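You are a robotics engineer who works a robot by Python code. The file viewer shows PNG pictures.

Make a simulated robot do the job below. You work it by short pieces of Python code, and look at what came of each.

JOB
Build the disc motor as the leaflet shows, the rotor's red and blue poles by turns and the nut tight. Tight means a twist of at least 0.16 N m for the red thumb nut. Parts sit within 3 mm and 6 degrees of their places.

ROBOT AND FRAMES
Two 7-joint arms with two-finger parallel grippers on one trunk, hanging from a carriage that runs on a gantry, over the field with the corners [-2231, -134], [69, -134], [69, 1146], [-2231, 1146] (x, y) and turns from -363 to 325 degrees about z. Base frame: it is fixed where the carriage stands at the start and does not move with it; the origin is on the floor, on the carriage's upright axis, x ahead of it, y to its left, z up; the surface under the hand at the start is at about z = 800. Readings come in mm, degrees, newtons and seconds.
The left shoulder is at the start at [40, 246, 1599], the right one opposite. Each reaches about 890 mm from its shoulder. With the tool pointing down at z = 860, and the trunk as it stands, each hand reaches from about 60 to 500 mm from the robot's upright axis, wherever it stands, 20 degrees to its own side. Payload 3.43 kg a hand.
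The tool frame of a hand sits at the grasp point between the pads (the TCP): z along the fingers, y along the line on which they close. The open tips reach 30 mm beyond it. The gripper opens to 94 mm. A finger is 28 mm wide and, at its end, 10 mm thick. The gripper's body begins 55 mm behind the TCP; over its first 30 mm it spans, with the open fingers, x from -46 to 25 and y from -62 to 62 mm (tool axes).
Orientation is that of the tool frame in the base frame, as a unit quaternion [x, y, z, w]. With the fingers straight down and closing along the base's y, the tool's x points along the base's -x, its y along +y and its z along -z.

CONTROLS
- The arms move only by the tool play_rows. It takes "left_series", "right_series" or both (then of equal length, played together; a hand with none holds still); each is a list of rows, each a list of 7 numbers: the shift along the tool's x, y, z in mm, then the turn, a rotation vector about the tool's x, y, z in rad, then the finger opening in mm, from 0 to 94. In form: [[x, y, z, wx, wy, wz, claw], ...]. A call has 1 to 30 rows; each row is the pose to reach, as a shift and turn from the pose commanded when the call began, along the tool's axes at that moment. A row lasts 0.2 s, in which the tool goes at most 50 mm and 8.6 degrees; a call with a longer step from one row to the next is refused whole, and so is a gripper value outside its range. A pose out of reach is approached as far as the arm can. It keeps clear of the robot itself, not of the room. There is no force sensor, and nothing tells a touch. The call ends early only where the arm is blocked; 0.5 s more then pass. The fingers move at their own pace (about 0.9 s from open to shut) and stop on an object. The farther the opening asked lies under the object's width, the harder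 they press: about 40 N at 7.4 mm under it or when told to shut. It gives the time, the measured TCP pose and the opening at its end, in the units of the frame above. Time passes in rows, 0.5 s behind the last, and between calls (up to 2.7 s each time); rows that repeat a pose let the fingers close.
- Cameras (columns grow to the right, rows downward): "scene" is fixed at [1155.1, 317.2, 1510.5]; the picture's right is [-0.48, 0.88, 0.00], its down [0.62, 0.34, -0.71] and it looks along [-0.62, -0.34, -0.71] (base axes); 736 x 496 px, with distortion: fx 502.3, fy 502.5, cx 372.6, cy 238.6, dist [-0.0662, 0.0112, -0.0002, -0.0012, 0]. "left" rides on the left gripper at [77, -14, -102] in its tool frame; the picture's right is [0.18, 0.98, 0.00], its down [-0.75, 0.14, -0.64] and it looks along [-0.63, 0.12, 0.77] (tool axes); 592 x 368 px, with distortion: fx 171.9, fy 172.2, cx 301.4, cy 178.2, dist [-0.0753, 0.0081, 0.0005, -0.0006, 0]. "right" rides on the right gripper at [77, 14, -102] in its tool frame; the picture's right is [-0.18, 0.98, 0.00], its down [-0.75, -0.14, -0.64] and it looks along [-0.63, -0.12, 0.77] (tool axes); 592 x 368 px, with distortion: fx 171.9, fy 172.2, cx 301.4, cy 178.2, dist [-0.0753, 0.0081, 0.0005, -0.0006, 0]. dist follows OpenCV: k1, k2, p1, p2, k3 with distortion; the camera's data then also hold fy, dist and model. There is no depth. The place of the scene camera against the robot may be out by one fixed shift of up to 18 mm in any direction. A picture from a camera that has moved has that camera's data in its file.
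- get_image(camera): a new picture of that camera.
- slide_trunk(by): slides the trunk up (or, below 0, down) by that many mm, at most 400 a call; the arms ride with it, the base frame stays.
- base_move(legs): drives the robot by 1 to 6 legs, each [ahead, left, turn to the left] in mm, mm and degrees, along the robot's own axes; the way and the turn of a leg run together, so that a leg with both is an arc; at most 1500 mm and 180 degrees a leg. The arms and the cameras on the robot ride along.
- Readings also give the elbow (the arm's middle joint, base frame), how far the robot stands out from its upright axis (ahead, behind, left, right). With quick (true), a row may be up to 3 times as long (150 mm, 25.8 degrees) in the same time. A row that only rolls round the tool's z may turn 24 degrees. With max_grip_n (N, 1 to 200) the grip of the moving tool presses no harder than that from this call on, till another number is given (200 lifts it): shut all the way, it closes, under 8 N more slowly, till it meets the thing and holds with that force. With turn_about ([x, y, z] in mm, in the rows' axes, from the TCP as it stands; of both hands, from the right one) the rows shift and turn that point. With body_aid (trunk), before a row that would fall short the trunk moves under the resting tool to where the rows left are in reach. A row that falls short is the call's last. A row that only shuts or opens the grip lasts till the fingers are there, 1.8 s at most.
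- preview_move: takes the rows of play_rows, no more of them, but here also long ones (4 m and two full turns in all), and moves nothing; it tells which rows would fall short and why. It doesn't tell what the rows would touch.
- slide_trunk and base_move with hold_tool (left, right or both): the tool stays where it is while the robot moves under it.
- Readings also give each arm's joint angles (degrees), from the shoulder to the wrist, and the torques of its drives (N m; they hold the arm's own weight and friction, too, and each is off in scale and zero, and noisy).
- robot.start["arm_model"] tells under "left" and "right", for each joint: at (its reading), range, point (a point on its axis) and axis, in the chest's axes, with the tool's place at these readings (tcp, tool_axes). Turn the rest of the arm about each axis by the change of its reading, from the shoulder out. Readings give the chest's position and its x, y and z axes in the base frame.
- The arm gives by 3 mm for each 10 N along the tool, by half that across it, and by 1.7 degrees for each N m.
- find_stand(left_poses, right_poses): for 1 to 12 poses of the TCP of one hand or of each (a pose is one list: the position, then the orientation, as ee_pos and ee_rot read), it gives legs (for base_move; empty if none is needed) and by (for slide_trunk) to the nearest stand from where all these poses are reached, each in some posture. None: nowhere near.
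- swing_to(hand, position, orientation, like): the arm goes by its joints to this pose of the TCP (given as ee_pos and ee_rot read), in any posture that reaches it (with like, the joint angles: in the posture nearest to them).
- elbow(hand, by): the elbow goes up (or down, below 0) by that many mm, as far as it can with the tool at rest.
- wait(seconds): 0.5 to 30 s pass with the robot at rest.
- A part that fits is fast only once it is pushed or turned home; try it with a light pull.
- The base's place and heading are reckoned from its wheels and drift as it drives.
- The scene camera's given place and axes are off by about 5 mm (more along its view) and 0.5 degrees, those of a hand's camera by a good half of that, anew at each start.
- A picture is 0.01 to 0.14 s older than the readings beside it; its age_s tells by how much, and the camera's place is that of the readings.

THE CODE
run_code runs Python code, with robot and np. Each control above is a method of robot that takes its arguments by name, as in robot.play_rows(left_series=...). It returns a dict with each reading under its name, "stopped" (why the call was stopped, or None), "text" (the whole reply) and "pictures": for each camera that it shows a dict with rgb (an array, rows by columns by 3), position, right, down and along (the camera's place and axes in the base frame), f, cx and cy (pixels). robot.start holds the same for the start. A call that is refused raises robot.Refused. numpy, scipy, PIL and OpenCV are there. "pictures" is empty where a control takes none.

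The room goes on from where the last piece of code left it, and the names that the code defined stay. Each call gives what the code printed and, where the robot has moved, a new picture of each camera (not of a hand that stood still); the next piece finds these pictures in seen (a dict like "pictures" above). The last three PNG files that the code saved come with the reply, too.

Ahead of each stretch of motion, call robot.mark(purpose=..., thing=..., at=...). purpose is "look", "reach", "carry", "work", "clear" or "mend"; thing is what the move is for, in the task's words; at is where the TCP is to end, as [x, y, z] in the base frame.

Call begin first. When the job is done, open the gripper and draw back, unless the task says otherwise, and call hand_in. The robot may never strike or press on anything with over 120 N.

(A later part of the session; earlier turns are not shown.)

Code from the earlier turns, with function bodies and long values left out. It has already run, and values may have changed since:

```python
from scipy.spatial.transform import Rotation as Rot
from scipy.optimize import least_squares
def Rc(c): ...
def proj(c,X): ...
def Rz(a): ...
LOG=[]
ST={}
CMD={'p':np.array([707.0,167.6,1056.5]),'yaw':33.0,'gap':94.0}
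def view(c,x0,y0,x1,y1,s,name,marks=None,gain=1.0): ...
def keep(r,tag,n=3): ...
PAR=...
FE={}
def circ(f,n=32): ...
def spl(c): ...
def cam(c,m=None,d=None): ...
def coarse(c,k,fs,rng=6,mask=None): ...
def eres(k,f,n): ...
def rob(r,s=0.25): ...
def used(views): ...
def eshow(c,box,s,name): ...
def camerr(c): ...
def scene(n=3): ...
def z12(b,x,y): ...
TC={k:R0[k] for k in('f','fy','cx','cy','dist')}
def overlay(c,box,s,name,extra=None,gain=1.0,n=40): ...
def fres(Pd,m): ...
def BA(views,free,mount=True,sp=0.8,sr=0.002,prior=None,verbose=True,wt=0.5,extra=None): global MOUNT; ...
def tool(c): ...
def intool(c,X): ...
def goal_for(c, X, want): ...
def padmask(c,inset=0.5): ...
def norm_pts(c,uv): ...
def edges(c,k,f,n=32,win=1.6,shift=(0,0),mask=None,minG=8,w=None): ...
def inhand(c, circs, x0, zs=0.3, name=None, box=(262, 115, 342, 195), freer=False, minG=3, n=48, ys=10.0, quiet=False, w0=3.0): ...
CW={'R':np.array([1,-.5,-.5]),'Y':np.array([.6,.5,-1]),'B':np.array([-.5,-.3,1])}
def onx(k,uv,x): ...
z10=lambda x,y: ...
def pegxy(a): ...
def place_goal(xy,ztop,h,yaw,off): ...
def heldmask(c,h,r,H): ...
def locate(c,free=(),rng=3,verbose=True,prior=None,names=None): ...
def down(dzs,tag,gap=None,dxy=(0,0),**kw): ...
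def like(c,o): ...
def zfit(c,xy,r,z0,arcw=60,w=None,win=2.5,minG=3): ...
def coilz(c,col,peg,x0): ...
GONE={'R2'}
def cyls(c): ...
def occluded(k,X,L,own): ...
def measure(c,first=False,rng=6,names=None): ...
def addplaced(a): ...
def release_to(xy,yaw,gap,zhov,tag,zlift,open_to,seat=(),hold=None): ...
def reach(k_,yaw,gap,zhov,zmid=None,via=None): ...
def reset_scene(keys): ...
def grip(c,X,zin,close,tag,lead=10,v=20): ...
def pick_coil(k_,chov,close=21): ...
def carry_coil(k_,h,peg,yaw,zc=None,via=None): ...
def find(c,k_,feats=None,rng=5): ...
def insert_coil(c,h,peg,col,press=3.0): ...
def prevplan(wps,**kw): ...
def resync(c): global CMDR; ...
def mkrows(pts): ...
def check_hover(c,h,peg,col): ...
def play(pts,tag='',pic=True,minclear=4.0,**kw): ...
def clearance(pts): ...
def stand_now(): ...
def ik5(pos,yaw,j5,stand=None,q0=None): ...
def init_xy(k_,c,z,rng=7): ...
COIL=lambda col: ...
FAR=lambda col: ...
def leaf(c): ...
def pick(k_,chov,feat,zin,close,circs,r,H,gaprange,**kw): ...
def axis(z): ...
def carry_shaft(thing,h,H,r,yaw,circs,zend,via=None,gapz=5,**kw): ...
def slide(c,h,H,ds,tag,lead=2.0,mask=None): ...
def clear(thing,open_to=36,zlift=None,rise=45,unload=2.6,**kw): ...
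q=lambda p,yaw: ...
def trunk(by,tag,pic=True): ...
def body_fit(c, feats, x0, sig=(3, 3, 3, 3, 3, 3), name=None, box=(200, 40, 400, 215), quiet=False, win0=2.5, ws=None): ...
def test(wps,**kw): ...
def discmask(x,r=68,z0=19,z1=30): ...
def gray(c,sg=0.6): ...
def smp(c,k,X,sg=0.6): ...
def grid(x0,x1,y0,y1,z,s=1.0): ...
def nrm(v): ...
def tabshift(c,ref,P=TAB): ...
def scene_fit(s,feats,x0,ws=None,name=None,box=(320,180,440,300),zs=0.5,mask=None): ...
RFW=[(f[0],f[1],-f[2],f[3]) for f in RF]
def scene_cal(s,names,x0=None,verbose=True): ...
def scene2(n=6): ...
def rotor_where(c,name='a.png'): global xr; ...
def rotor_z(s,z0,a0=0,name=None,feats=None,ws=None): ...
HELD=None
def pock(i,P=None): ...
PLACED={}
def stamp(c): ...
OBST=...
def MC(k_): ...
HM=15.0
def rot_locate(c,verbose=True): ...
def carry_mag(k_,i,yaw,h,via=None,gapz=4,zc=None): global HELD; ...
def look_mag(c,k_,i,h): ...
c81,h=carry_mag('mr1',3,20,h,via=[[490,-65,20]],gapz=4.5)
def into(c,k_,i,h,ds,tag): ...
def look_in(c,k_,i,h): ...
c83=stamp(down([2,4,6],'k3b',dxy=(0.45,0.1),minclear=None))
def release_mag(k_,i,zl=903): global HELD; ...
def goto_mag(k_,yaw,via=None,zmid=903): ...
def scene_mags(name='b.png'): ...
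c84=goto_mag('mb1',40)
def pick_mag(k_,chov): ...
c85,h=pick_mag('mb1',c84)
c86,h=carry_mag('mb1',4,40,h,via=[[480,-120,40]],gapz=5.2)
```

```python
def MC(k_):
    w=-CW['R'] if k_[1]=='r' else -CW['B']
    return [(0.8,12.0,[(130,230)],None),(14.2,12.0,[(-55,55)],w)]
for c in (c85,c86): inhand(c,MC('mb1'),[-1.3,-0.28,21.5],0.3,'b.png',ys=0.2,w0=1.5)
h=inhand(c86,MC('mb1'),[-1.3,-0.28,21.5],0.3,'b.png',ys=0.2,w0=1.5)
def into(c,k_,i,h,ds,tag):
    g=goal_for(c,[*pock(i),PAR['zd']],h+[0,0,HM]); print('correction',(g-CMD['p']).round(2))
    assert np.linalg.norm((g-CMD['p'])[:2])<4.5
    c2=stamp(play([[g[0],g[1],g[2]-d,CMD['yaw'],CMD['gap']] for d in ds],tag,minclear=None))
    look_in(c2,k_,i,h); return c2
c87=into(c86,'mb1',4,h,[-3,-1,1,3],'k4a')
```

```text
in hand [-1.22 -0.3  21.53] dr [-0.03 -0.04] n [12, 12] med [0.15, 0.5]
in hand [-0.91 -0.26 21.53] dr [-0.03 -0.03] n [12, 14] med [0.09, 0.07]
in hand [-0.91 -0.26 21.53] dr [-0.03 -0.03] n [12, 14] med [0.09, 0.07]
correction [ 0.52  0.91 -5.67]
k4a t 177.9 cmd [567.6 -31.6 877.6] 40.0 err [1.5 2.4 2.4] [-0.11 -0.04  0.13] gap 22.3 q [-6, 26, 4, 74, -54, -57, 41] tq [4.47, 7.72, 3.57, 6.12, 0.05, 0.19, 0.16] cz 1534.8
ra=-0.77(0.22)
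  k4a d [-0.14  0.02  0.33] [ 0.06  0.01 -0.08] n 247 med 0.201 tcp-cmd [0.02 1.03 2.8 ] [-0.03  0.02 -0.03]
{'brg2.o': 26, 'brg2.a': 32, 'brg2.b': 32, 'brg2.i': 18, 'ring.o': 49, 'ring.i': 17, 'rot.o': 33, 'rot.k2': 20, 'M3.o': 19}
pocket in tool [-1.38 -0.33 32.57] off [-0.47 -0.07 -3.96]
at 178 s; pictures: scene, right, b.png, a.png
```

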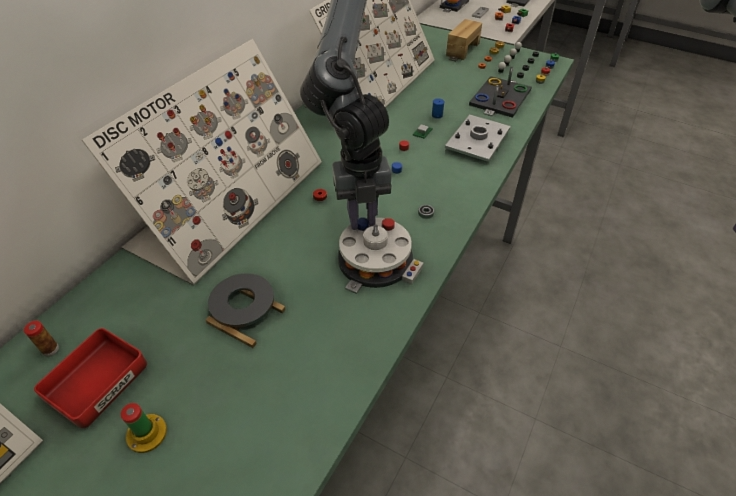

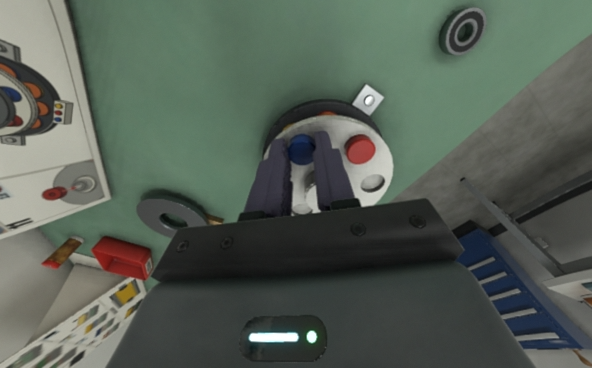

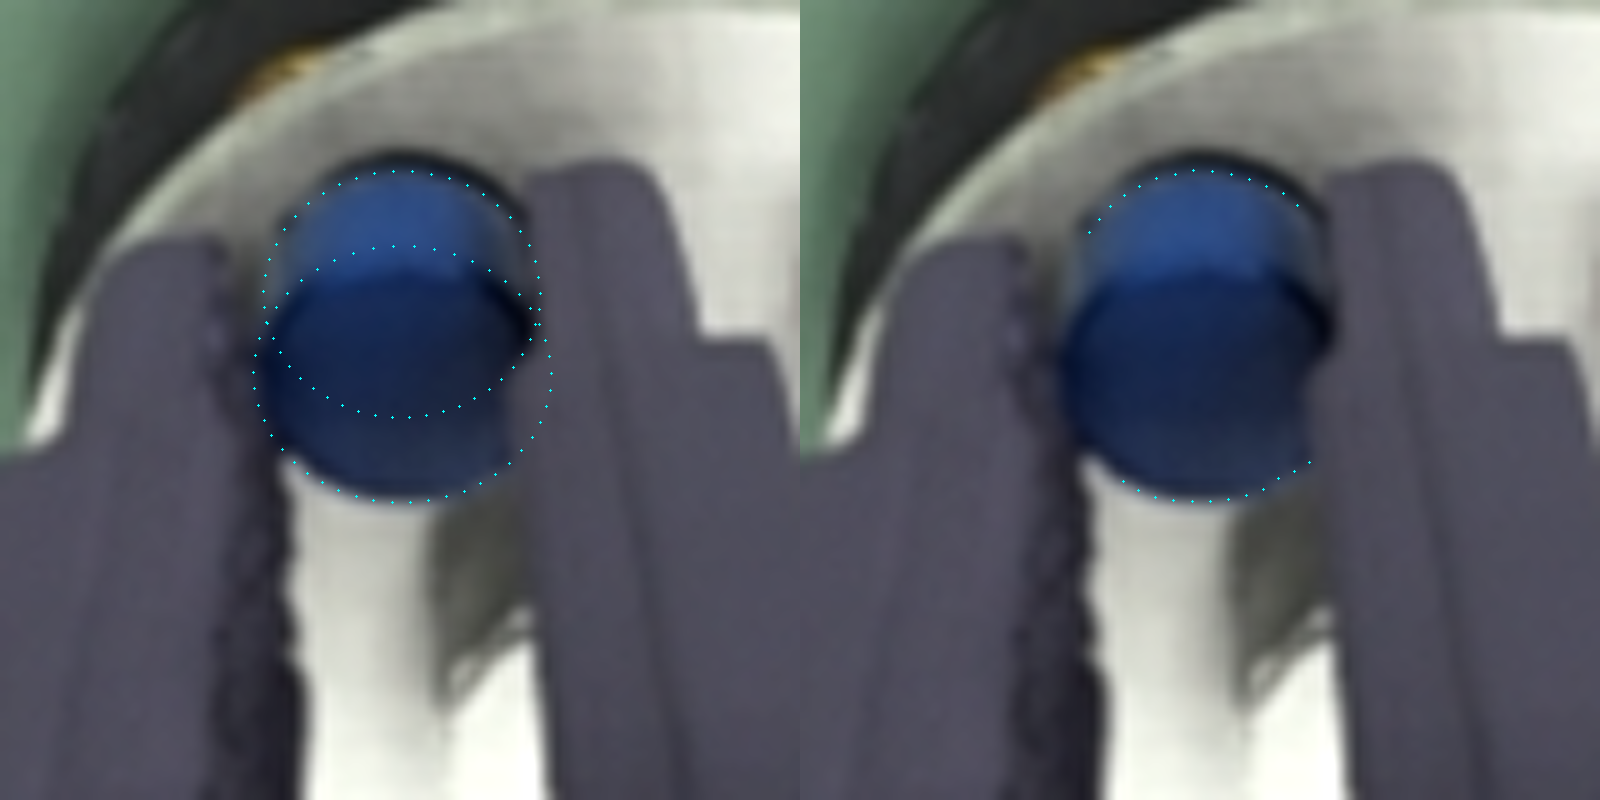

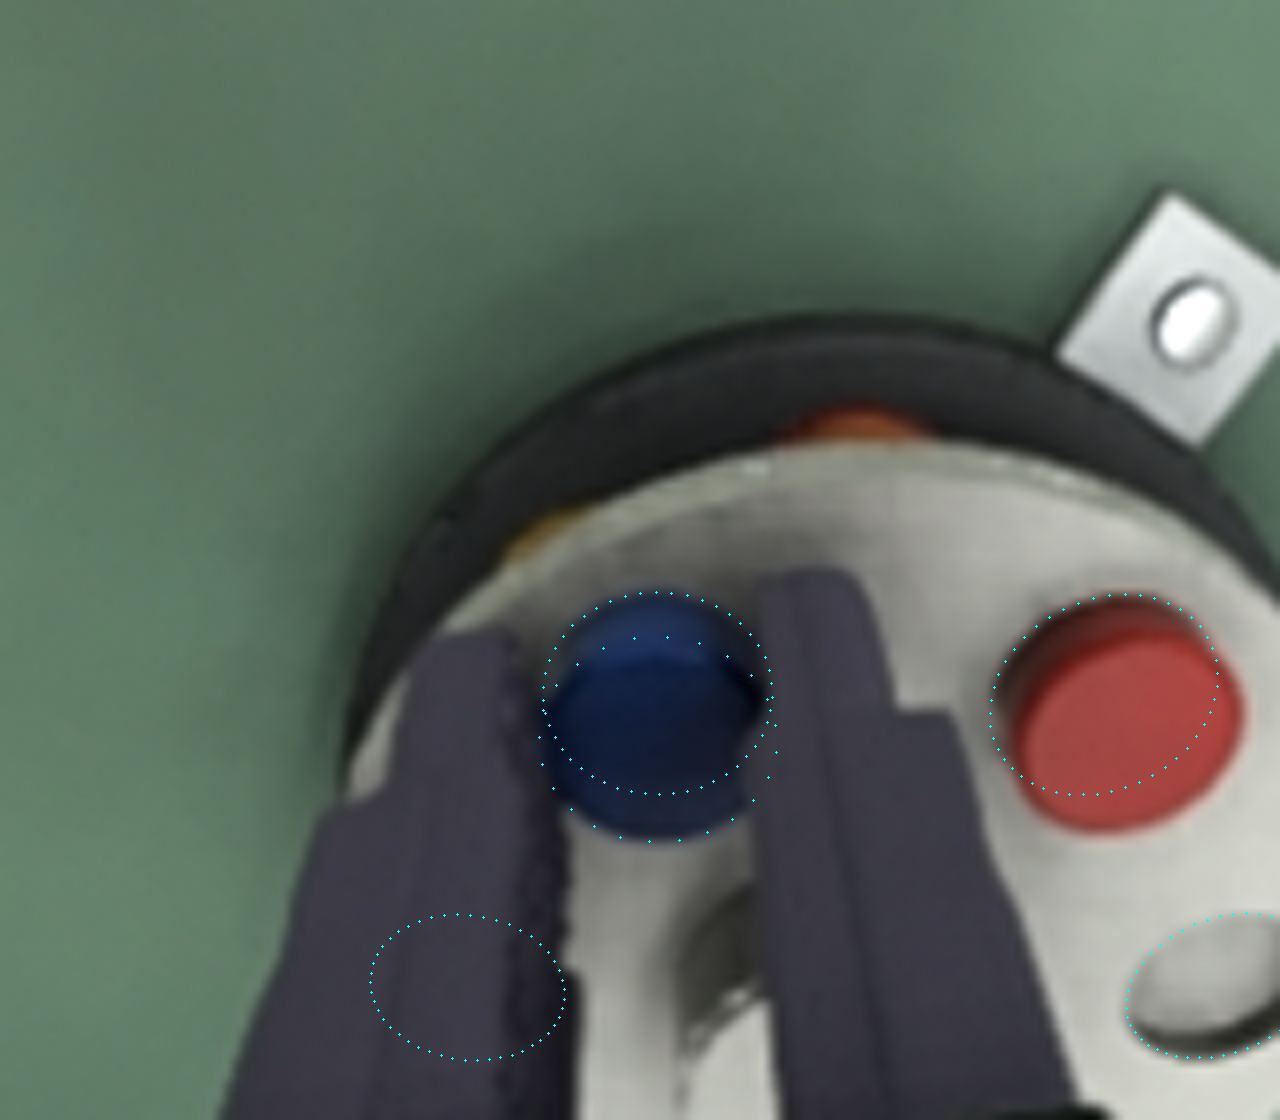

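```python
def seat(c,k_,i,h,press=1.8):
    X=intool(c,[*pock(i),PAR['zd']]); d=X[2]-h[2]-HM+6+press; assert 1<d<7.2,d
    c2=stamp(down([d*0.5,d],'seat%d'%i,minclear=None)); look_in(c2,k_,i,h)
    dep=-(intool(c2,[*pock(i),PAR['zd']])[2]-h[2]-HM); print('depth',round(dep,2)); assert dep>5.0
    return c2
c88=seat(c87,'mb1',4,h)
release_mag('mb1',4)
OFF=np.array([0.3,1.1,2.8])
c89=goto_mag('mb2',20)
scene_mags()
```

```text
seat4 t 178.5 cmd [567.6 -31.6 873.7] 40.0 err [0.3 0.8 4.7] [-0.18 -0.19 -0.01] gap 22.3 q [-6, 26, 3, 74, -53, -57, 40] tq [3.54, 6.93, 2.56, 4.6, 0.04, 0.33, 0.15] cz 1534.9
ra=-1.10(0.21)
  seat4 d [-0.37  0.33  0.78] [ 0.   -0.08 -0.01] n 246 med 0.209 tcp-cmd [-0.08  1.19  4.48] [-0.08 -0.17 -0.15]
{'brg2.o': 26, 'brg2.a': 32, 'brg2.b': 32, 'brg2.i': 20, 'ring.o': 48, 'ring.i': 16, 'rot.o': 33, 'rot.k2': 20, 'M3.o': 18}
pocket in tool [-1.2  -0.18 30.41] off [-0.29  0.08 -6.12]
depth 6.12
clear t 180.4 cmd [567.6 -31.6 903. ] 40.0 err [ 1.9 -0.1  2.1] [-0.07 -0.15 -0.01] gap 29.8 q [-6, 25, 8, 78, -61, -60, 45] tq [5.34, 6.44, 3.15, 5.46, -0.15, 0.16, 0.16] cz 1534.8
hovmb2 t 182.5 cmd [ 372.4 -137.9  863.2] 20.0 err [-0.1 -0.6  3.3] [ 0.25 -0.07 -0.19] gap 37.4 q [-43, 20, 13, 96, -37, -48, 46] tq [-5.77, 4.95, 3.06, 5.01, 0.08, 0.2, 0.17] cz 1534.8
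mb2x=372.69(0.43) mb2y=-136.77(0.39) mb3x=330.70(0.30) mb3y=-78.12(0.32) mr2x=292.90(0.30) mr2y=-153.86(0.31)
  hovmb2 d [0.64 0.37 0.07] [ 0.03 -0.03 -0.01] n 79 med 0.241 tcp-cmd [-0.31  0.02  2.44] [ 0.23 -0.   -0.04]
mb2 {'mb2.o': 28} moved [-0.02  0.04] in tool [-0.86  0.67 48.12]
med 0.26
on axis: z 868.86 side [ 0.16 -0.29] angle -0.71
at 182 s; pictures: scene, right, a.png, b.png
```

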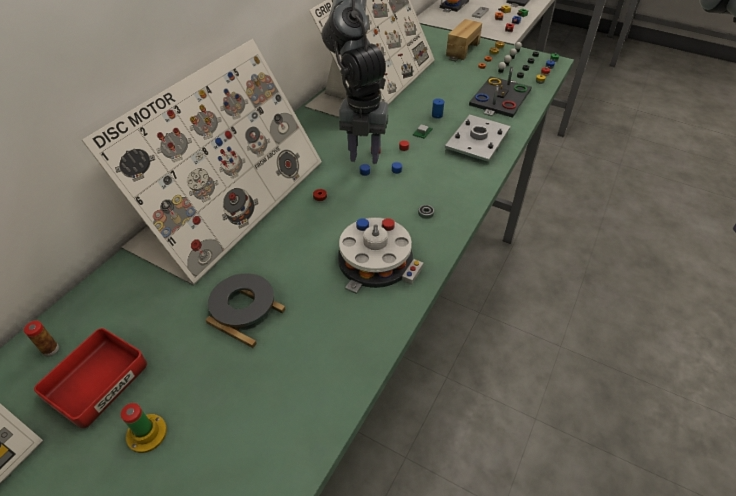

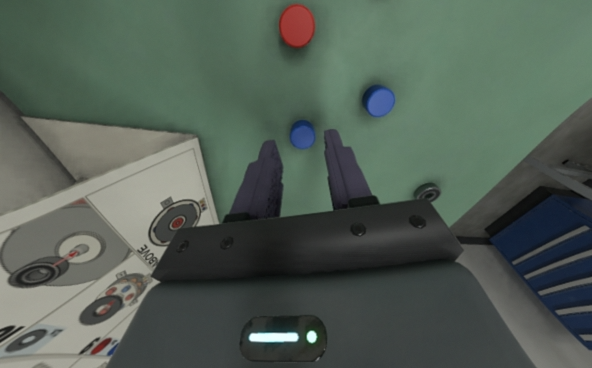

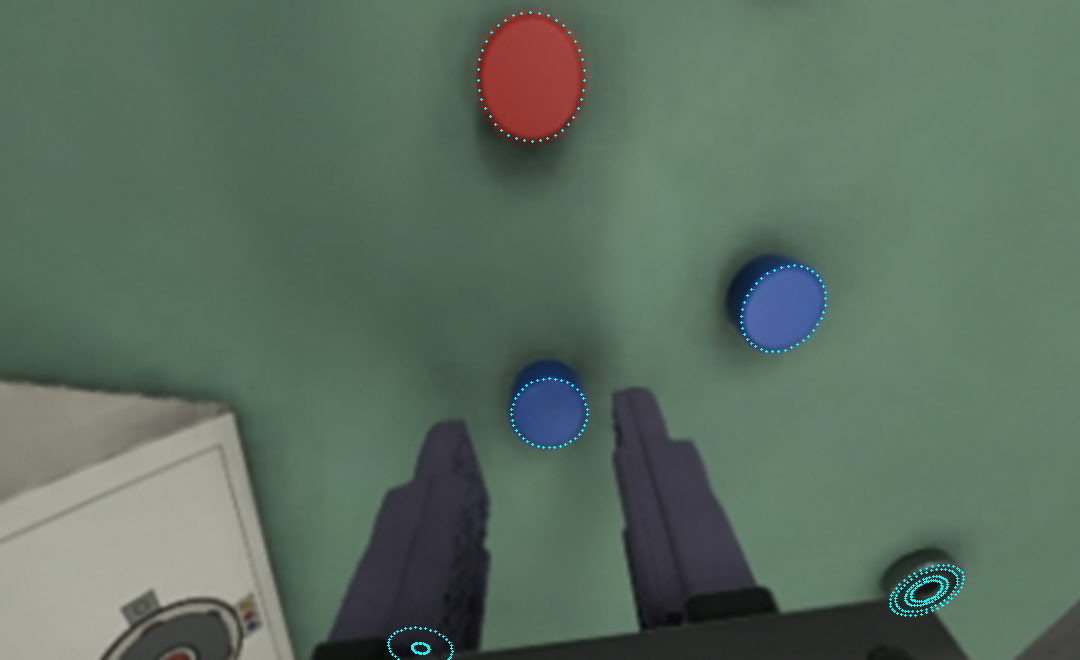

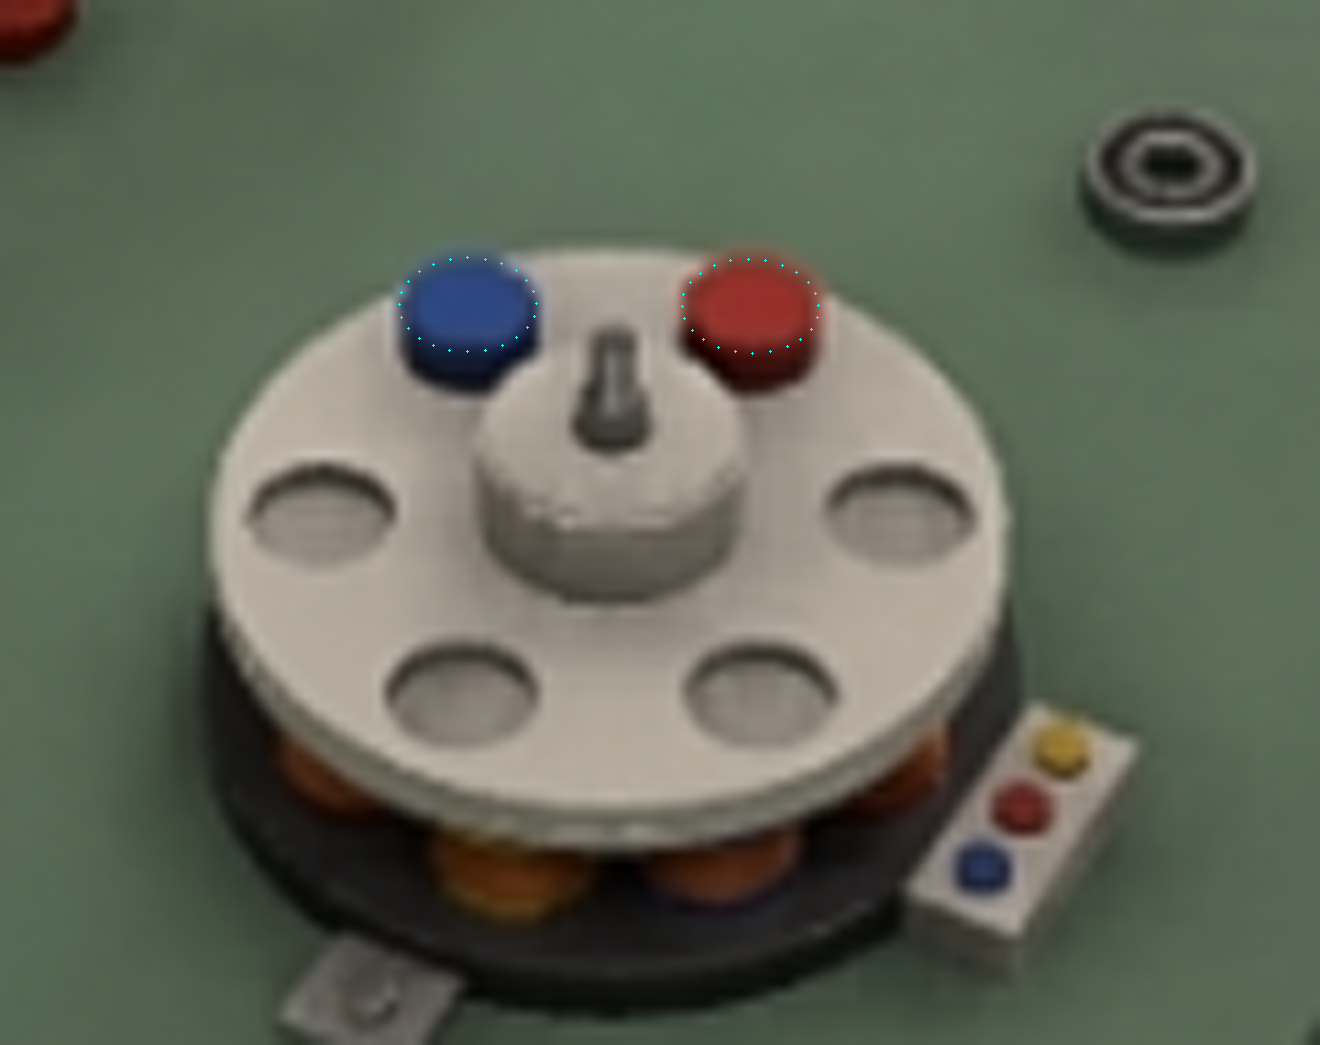

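```python
def pick_mag(k_,chov):
    c=grip(chov,FE[k_+'.o'](PAR),22.9,18.5,'grip'+k_); GONE.add(k_); stamp(c)
    c['extra_mask']=heldmask(c,[0,0,22.9],12,15)
    locate(c); e=intool(c,FE[k_+'.o'](PAR)); print('expected',e.round(2))
    assert 21.5<c['gap']<24.5
    h=inhand(c,MC(k_),[e[0],-0.28,e[2]],0.3,'b.png',ys=0.2,w0=2.0)
    assert abs(h[0])<4 and 21.0<h[2]<25.5, h
    return c,h
c90,h=pick_mag('mb2',c89)
OFFM=np.array([0.8,1.0,2.8])
c91,h=carry_mag('mb2',0,15,h,via=[[470,-105,18],[625,-62,15]],gapz=5.5,zc=912)
```

```text
gripmb2 t 184.3 cmd [ 373.  -136.9  838. ] 20.0 err [ 0.  -0.1  2.4] [ 0.13 -0.09  0.04] gap 22.6 q [-40, 20, 10, 90, -32, -46, 43] tq [-5.28, 4.45, 3.3, 4.87, -0.02, 0.17, 0.13] cz 1534.8

  gripmb2 d [ 0.49  0.02 -0.12] [ 0.02 -0.02  0.03] n 45 med 0.186 tcp-cmd [-1.08  0.86  1.82] [ 0.17  0.01 -0.03]
expected [-0.45 -1.03 22.28]
in hand [-0.34 -0.28 22.3 ] dr [-0.02 -0.03] n [13, 14] med [0.18, 0.23]
hovk0 t 187.2 cmd [640.4   9.6 887.8] 15.0 err [ 0.6 -0.8  1.8] [-0.14  0.21 -0.18] gap 22.6 q [9, 22, 5, 60, -50, -62, 55] tq [9.62, 6.95, 3.08, 6.69, 0.01, 0.18, 0.24] cz 1534.8
ra=-0.89(0.09)
  hovk0 d [0.99 0.44 0.53] [-0.12 -0.06 -0.09] n 243 med 0.24 tcp-cmd [-0.95  0.01  1.53] [-0.19  0.19 -0.06]
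{'ring.o': 45, 'ring.i': 13, 'rot.o': 51, 'rot.k1': 32, 'rot.k2': 32, 'rot.k5': 32, 'M3.o': 10, 'M4.o': 27}
in hand [-0.11 -0.27 22.31] dr [-0.02 -0.02] n [12, 14] med [0.1, 0.12]
pocket in tool [-2.51  0.49 41.52] off [-2.4   0.77  4.21]
at 187 s; pictures: scene, right, b.png, a.png
```

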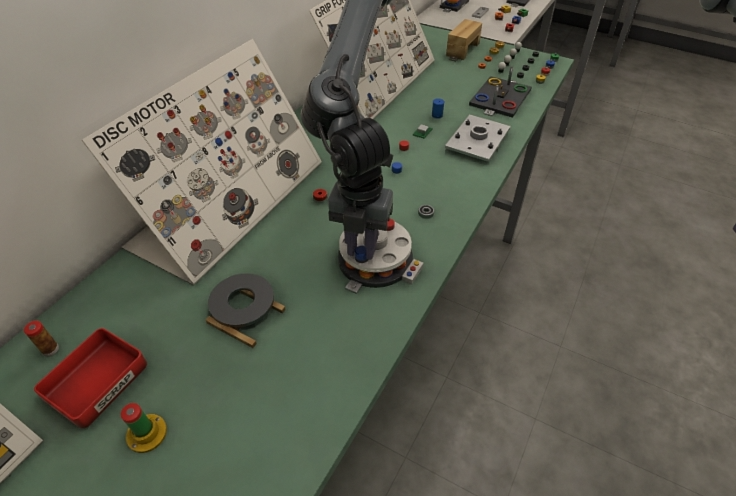

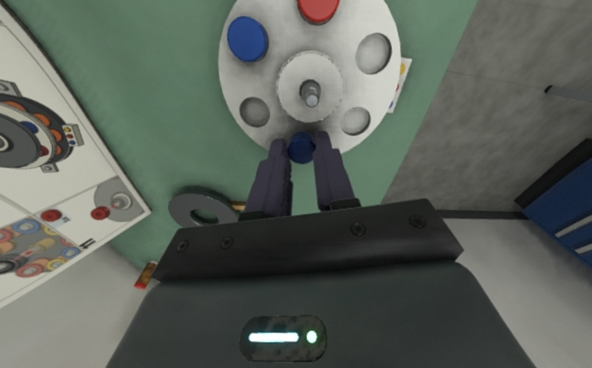

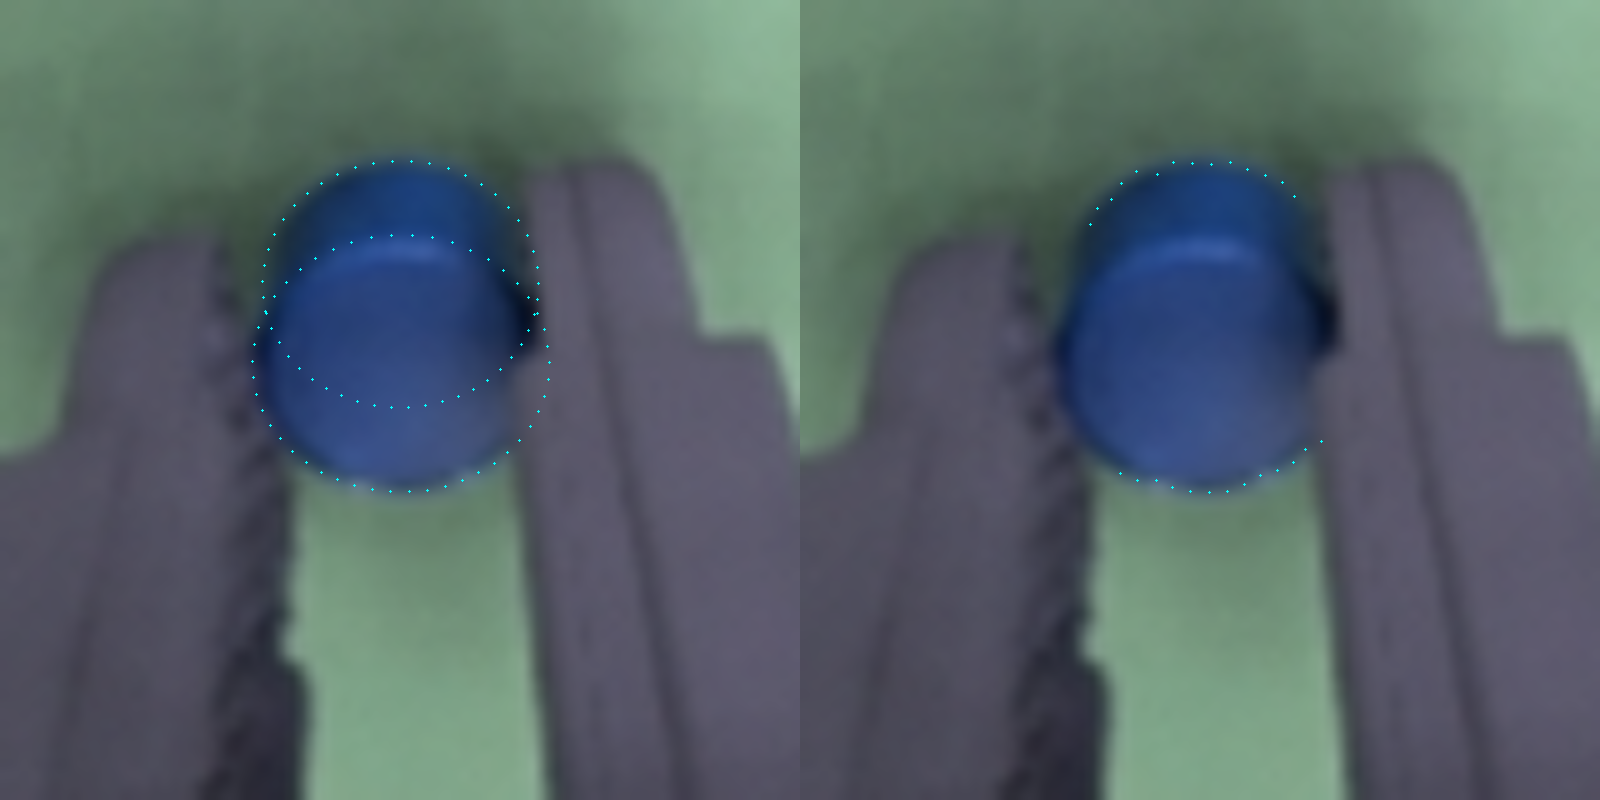

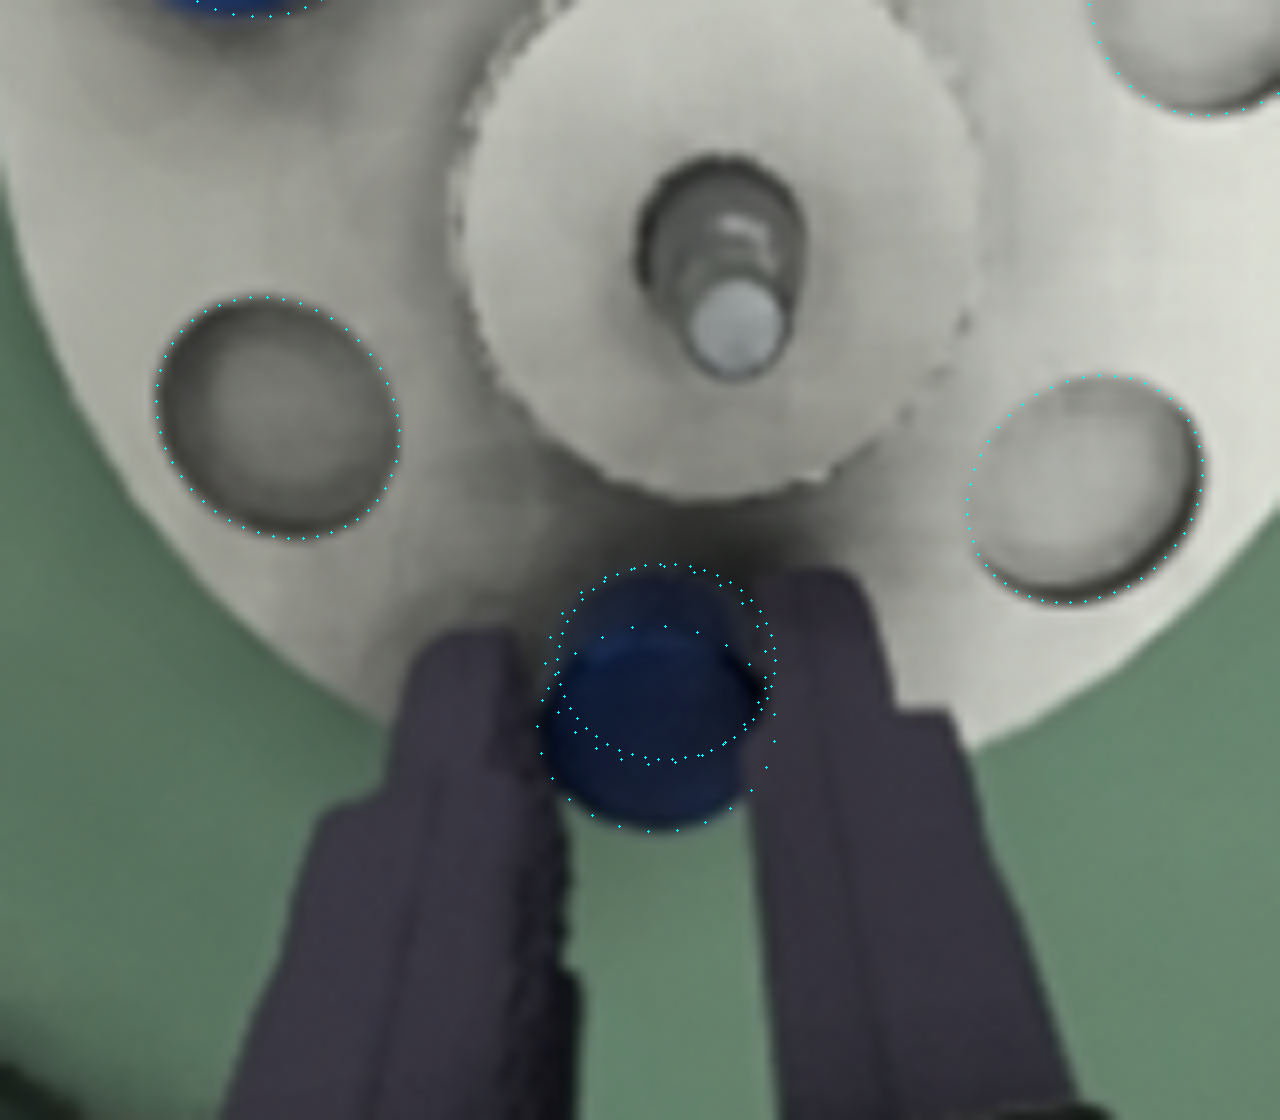

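```python
def rotor_in_tool(c,i,h,name=None):
    # part frame: origin at hub top, z down, so pocket j lies at angle -60j
    dz=PAR['zh']-PAR['zd']; kxy=lambda j:(PAR['Rk']*np.cos(np.radians(-60*j)),PAR['Rk']*np.sin(np.radians(-60*j)))
    feats=[(0,0,dz,PAR['rrd'])]+[(*kxy(j),dz,PAR['rk']) for j in range(6) if j not in PLACED and j!=i]+[(*kxy(j),dz-9.0,PAR['rm']) for j in PLACED]
    o=intool(c,[PAR['rotx'],PAR['roty'],PAR['zh']]); e=intool(c,[*pock(0),PAR['zh']])-o
    names=['rot.o']+['rot.k%d'%j for j in range(6) if j not in PLACED and j!=i]+['M%d.o'%j for j in PLACED]
    k0=cam(TC); x0=np.r_[o,0,0,np.degrees(np.arctan2(e[1],e[0]))]
    def Rm(x): return Rot.from_rotvec(np.radians([x[3],x[4],0])).as_matrix()@Rz(x[5])
    def kk(x):
        k=dict(k0); k['position']=Rm(x).T@(k0['position']-x[:3]); k['right'],k['down'],k['along']=Rc(k0)@Rm(x); return k
    L=[(f,c['E'][n]['n']) for f,n in zip(feats,names) if n in c['E']]
    s=least_squares(lambda p:np.concatenate([0.5*rob(eres(kk(p),f,n),0.25) for f,n in L]+[(p-x0)/[1,1,0.5,0.7,0.7,2]]),x0); x=s.x
    X=x[:3]+Rm(x)@[*kxy(i),dz]; rr=np.concatenate([eres(kk(x),f,n) for f,n in L])
    print('rotor shift',(x-x0).round(2),'med',np.median(np.abs(rr)).round(2),'pocket',X.round(2),'off',(X-h-[0,0,HM]).round(2)); return X
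X=rotor_in_tool(c91,0,h)
for c,i,hh in((c81,3,[1.72,-0.31,22.9]),(c86,4,[-0.91,-0.26,21.53])):
    sv=dict(PLACED); 
    for j in list(PLACED):
        if 'M%d.o'%j not in c['have']: PLACED.pop(j)
    rotor_in_tool(c,i,np.array(hh)); PLACED.update(sv)
```

```text
rotor shift [ 0.36 -0.13  0.09 -0.32 -1.14 -0.05] med 0.16 pocket [-2.46  0.46 40.91] off [-2.36  0.73  3.6 ]
rotor shift [-0.13 -0.21  0.02 -0.2   0.07 -0.78] med 0.09 pocket [ 2.74  0.13 42.34] off [1.02 0.44 4.44]
rotor shift [-0.48  0.29  0.07  0.25  0.17 -0.85] med 0.16 pocket [-2.34  0.23 42.04] off [-1.43  0.49  5.51]
at 187 s; pictures: none, as the robot has not moved
```

```python
def into(c,k_,i,h,tag):
    X=rotor_in_tool(c,i,h); d=X-h-[0,0,HM]; g=c['cp']+tool(c)[1]@d; print('correction',(g-CMD['p']).round(2))
    assert np.linalg.norm(d[:2])<4.5 and d[2]>2.2
    ds=[-min(3,d[2]-0.8),-1,1,3]
    c2=stamp(play([[g[0],g[1],g[2]-e,CMD['yaw'],CMD['gap']] for e in ds],tag,minclear=None))
    look_in(c2,k_,i,h); return c2
def seat(c,k_,i,h,press=1.8):
    o=rotor_in_tool(c,i,h)-h-[0,0,HM]; assert o[2]<-1.4 and np.linalg.norm(o[:2])<1.1,o
    d=o[2]+6+press
    c2=stamp(down([d*0.5,d],'seat%d'%i,minclear=None)); look_in(c2,k_,i,h)
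    dep=-(rotor_in_tool(c2,i,h)[2]-h[2]-HM); print('depth',round(dep,2)); assert dep>5.0
    return c2
c92=into(c91,'mb2',0,h,'k0a')
c93=seat(c92,'mb2',0,h,press=2.4)
```

```text
rotor shift [ 0.36 -0.13  0.09 -0.32 -1.14 -0.05] med 0.16 pocket [-2.46  0.46 40.91] off [-2.36  0.73  3.6 ]
correction [ 2.08  1.3  -3.62]
k0a t 188.3 cmd [642.5  10.9 881.2] 15.0 err [0.  2.2 0.3] [-0.16  0.33 -0.05] gap 22.6 q [10, 22, 4, 57, -47, -61, 54] tq [10.26, 6.98, 2.77, 6.4, -0.04, 0.16, 0.21] cz 1534.8
ra=-0.20(0.08)
  k0a d [-0.46 -0.02 -0.82] [-0.07 -0.    0.05] n 238 med 0.16 tcp-cmd [-0.74  0.83  0.67] [-0.18  0.28  0.07]
{'ty': 7, 'ring.o': 44, 'ring.i': 11, 'rot.o': 50, 'rot.k1': 30, 'rot.k2': 32, 'rot.k5': 32, 'M3.o': 8, 'M4.o': 23}
pocket in tool [ 0.08 -0.44 34.06] off [ 0.19 -0.17 -3.25]
rotor shift [ 0.04  0.02 -0.05 -0.06 -0.41 -0.01] med 0.15 pocket [ 0.09 -0.43 33.93] off [ 0.2  -0.16 -3.38]
seat0 t 188.9 cmd [642.5  10.9 876.2] 15.0 err [2.  1.2 4.5] [-0.04  0.34  0.17] gap 22.6 q [10, 22, 4, 56, -47, -61, 53] tq [9.39, 6.7, 3.1, 5.34, 0.48, 0.39, 0.18] cz 1534.9
ra=0.04(0.08)
  seat0 d [-0.25 -1.2  -2.18] [-0.12 -0.14  0.04] n 238 med 0.182 tcp-cmd [-0.54  0.85  3.55] [-0.13  0.34  0.14]
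{'ring.o': 43, 'ring.i': 11, 'rot.o': 50, 'rot.k1': 31, 'rot.k2': 32, 'rot.k5': 32, 'M3.o': 9, 'M4.o': 29}
pocket in tool [ 0.2  -0.26 31.92] off [ 0.31  0.02 -5.39]
rotor shift [-0.16 -0.12 -0.16 -0.21  0.02  0.02] med 0.17 pocket [ 0.18 -0.33 32.12] off [ 0.28 -0.06 -5.19]
depth 5.19
at 189 s; pictures: scene, right, a.png
```

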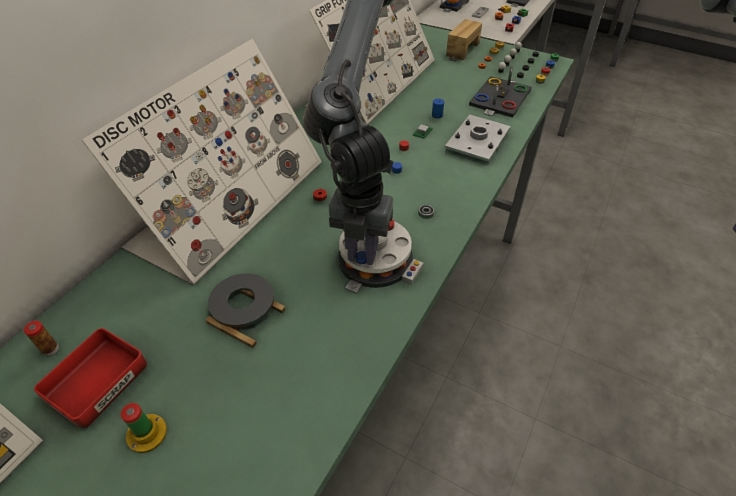

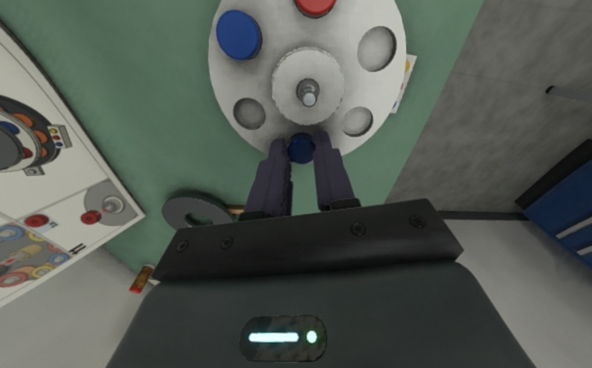

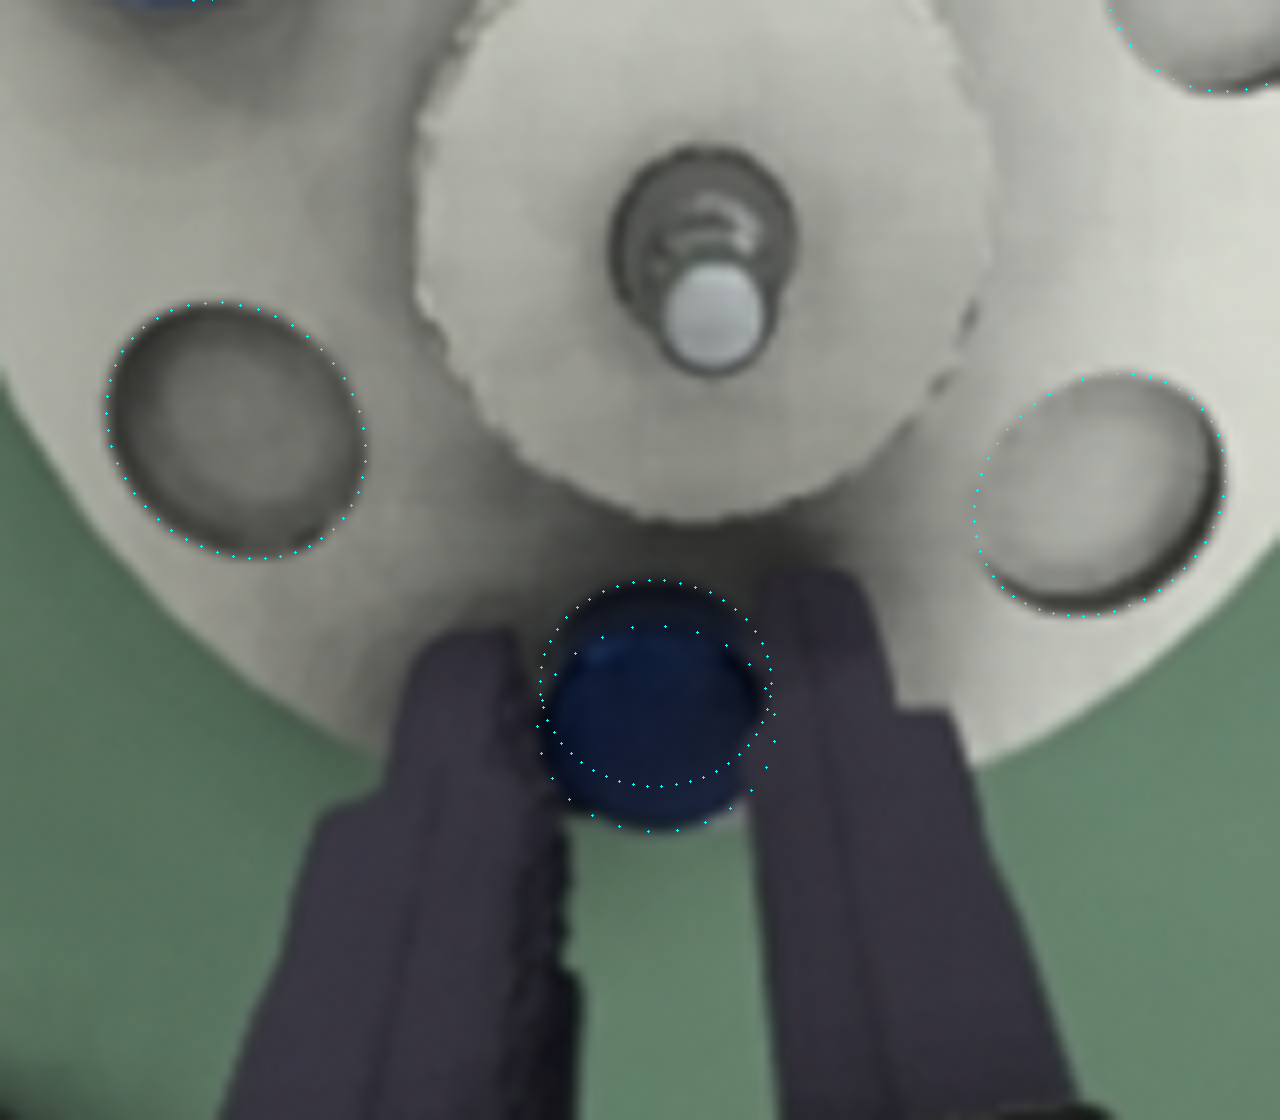

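```python
release_mag('mb2',0,zl=926)
c94=stamp(keep(ST,'over'))
rot_locate(c94,verbose=False)
for j in PLACED: print(j,zfit(c94,pock(j),11.5,857,arcw=180,minG=3))
overlay(c94,(180,0,430,200),5,'c.png')
OFF=np.array([-0.3,0.5,2.3])
c95=goto_mag('mr2',40,via=[[560,-28,926,20,38]],zmid=900)
scene_mags()
```

```text
clear t 190.6 cmd [642.5  10.9 926. ] 15.0 err [-0.5 -1.7  4.6] [ 0.26 -0.2   0.17] gap 29.7 q [7, 20, 13, 67, -60, -69, 60] tq [8.89, 6.16, 2.58, 6.68, -0.06, 0.12, 0.29] cz 1534.8
{'ty': 11, 'tr': 8, 'tb': 9, 'ring.o': 57, 'ring.i': 27, 'rot.o': 68, 'rot.k1': 32, 'rot.k2': 32, 'rot.k5': 32, 'M3.o': 8, 'M4.o': 23, 'M0.o': 26}
3 (np.float64(860.43), 12)
4 (np.float64(859.24), 59)
0 (np.float64(858.68), 63)
hovmr2 t 193.5 cmd [ 293.2 -154.4  863.7] 40.0 err [2.7 1.6 5.5] [0.18 0.19 0.13] gap 37.5 q [-54, 24, 4, 101, -24, -42, 27] tq [-7.5, 2.33, 1.82, 4.94, -0.11, 0.02, 0.28] cz 1534.8
mr2x=293.18(0.51) mr2y=-153.20(0.49) mr3x=244.96(0.36) mr3y=-102.55(0.37)
  hovmr2 d [ 0.17 -0.68  0.15] [-0.03 -0.02 -0.01] n 60 med 0.337 tcp-cmd [ 2.5  -0.05  3.87] [0.03 0.34 0.22]
mr2 {'mr2.o': 28} moved [0.28 0.66] in tool [ 0.94  2.33 50.07]
med 0.52
Traceback (most recent call last):
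  File "code116", line 8, in <module>
    c95=goto_mag('mr2',40,via=[[560,-28,926,20,38]],zmid=900)
  File "code109", line 11, in goto_mag
    c=reach(k_,yaw,38,866,zmid=zmid,via=via); find(c,k_); overlay(c,(120,0,480,220),3,'a.png'); return c
                                              ~~~~^^^^^^
  File "code38", line 20, in find
    assert sum(len(c['E'][n]['uv']) for n in fs)>=20 and med<0.45
           ^^^^^^^^^^^^^^^^^^^^^^^^^^^^^^^^^^^^^^^^^^^^^^^^^^^^^^
AssertionError
at 193 s; pictures: scene, right, c.png
```

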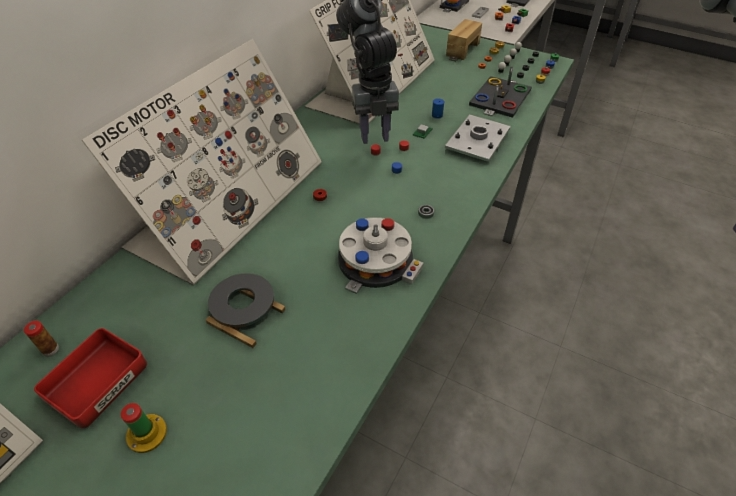

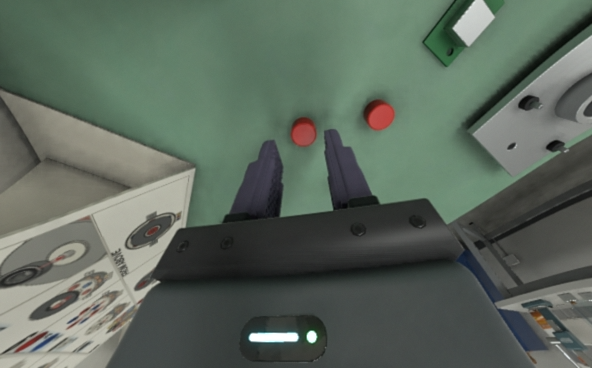

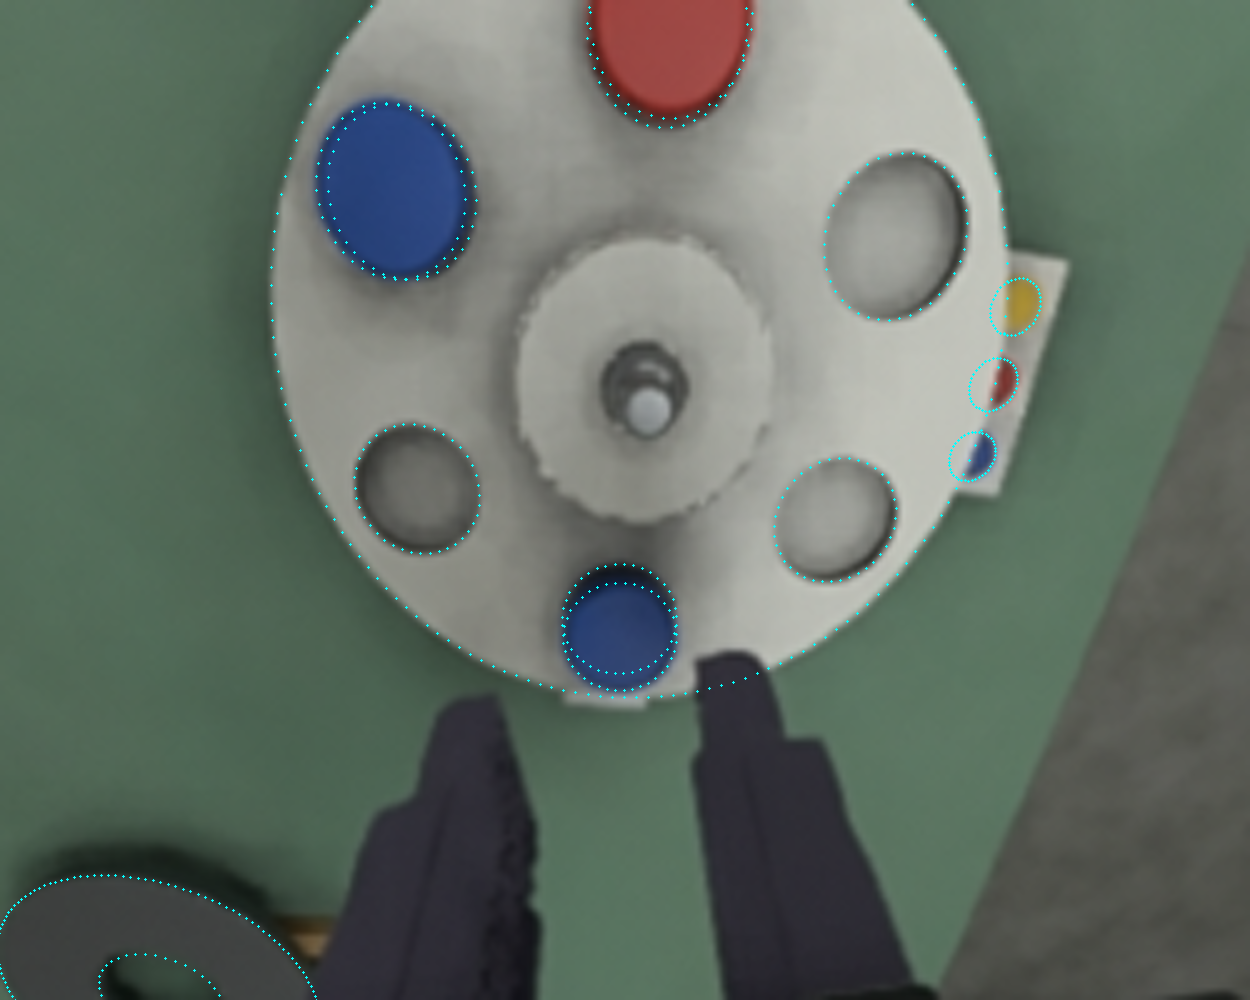

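```python
c95=LOG[-1]; print(c95['tag'])
overlay(c95,(270,80,410,165),9,'a.png'); scene_mags()
```

```text
hovmr2
on axis: z 867.5 side [ 0.13 -0.25] angle 0.07
at 193 s; pictures: a.png, b.png
```

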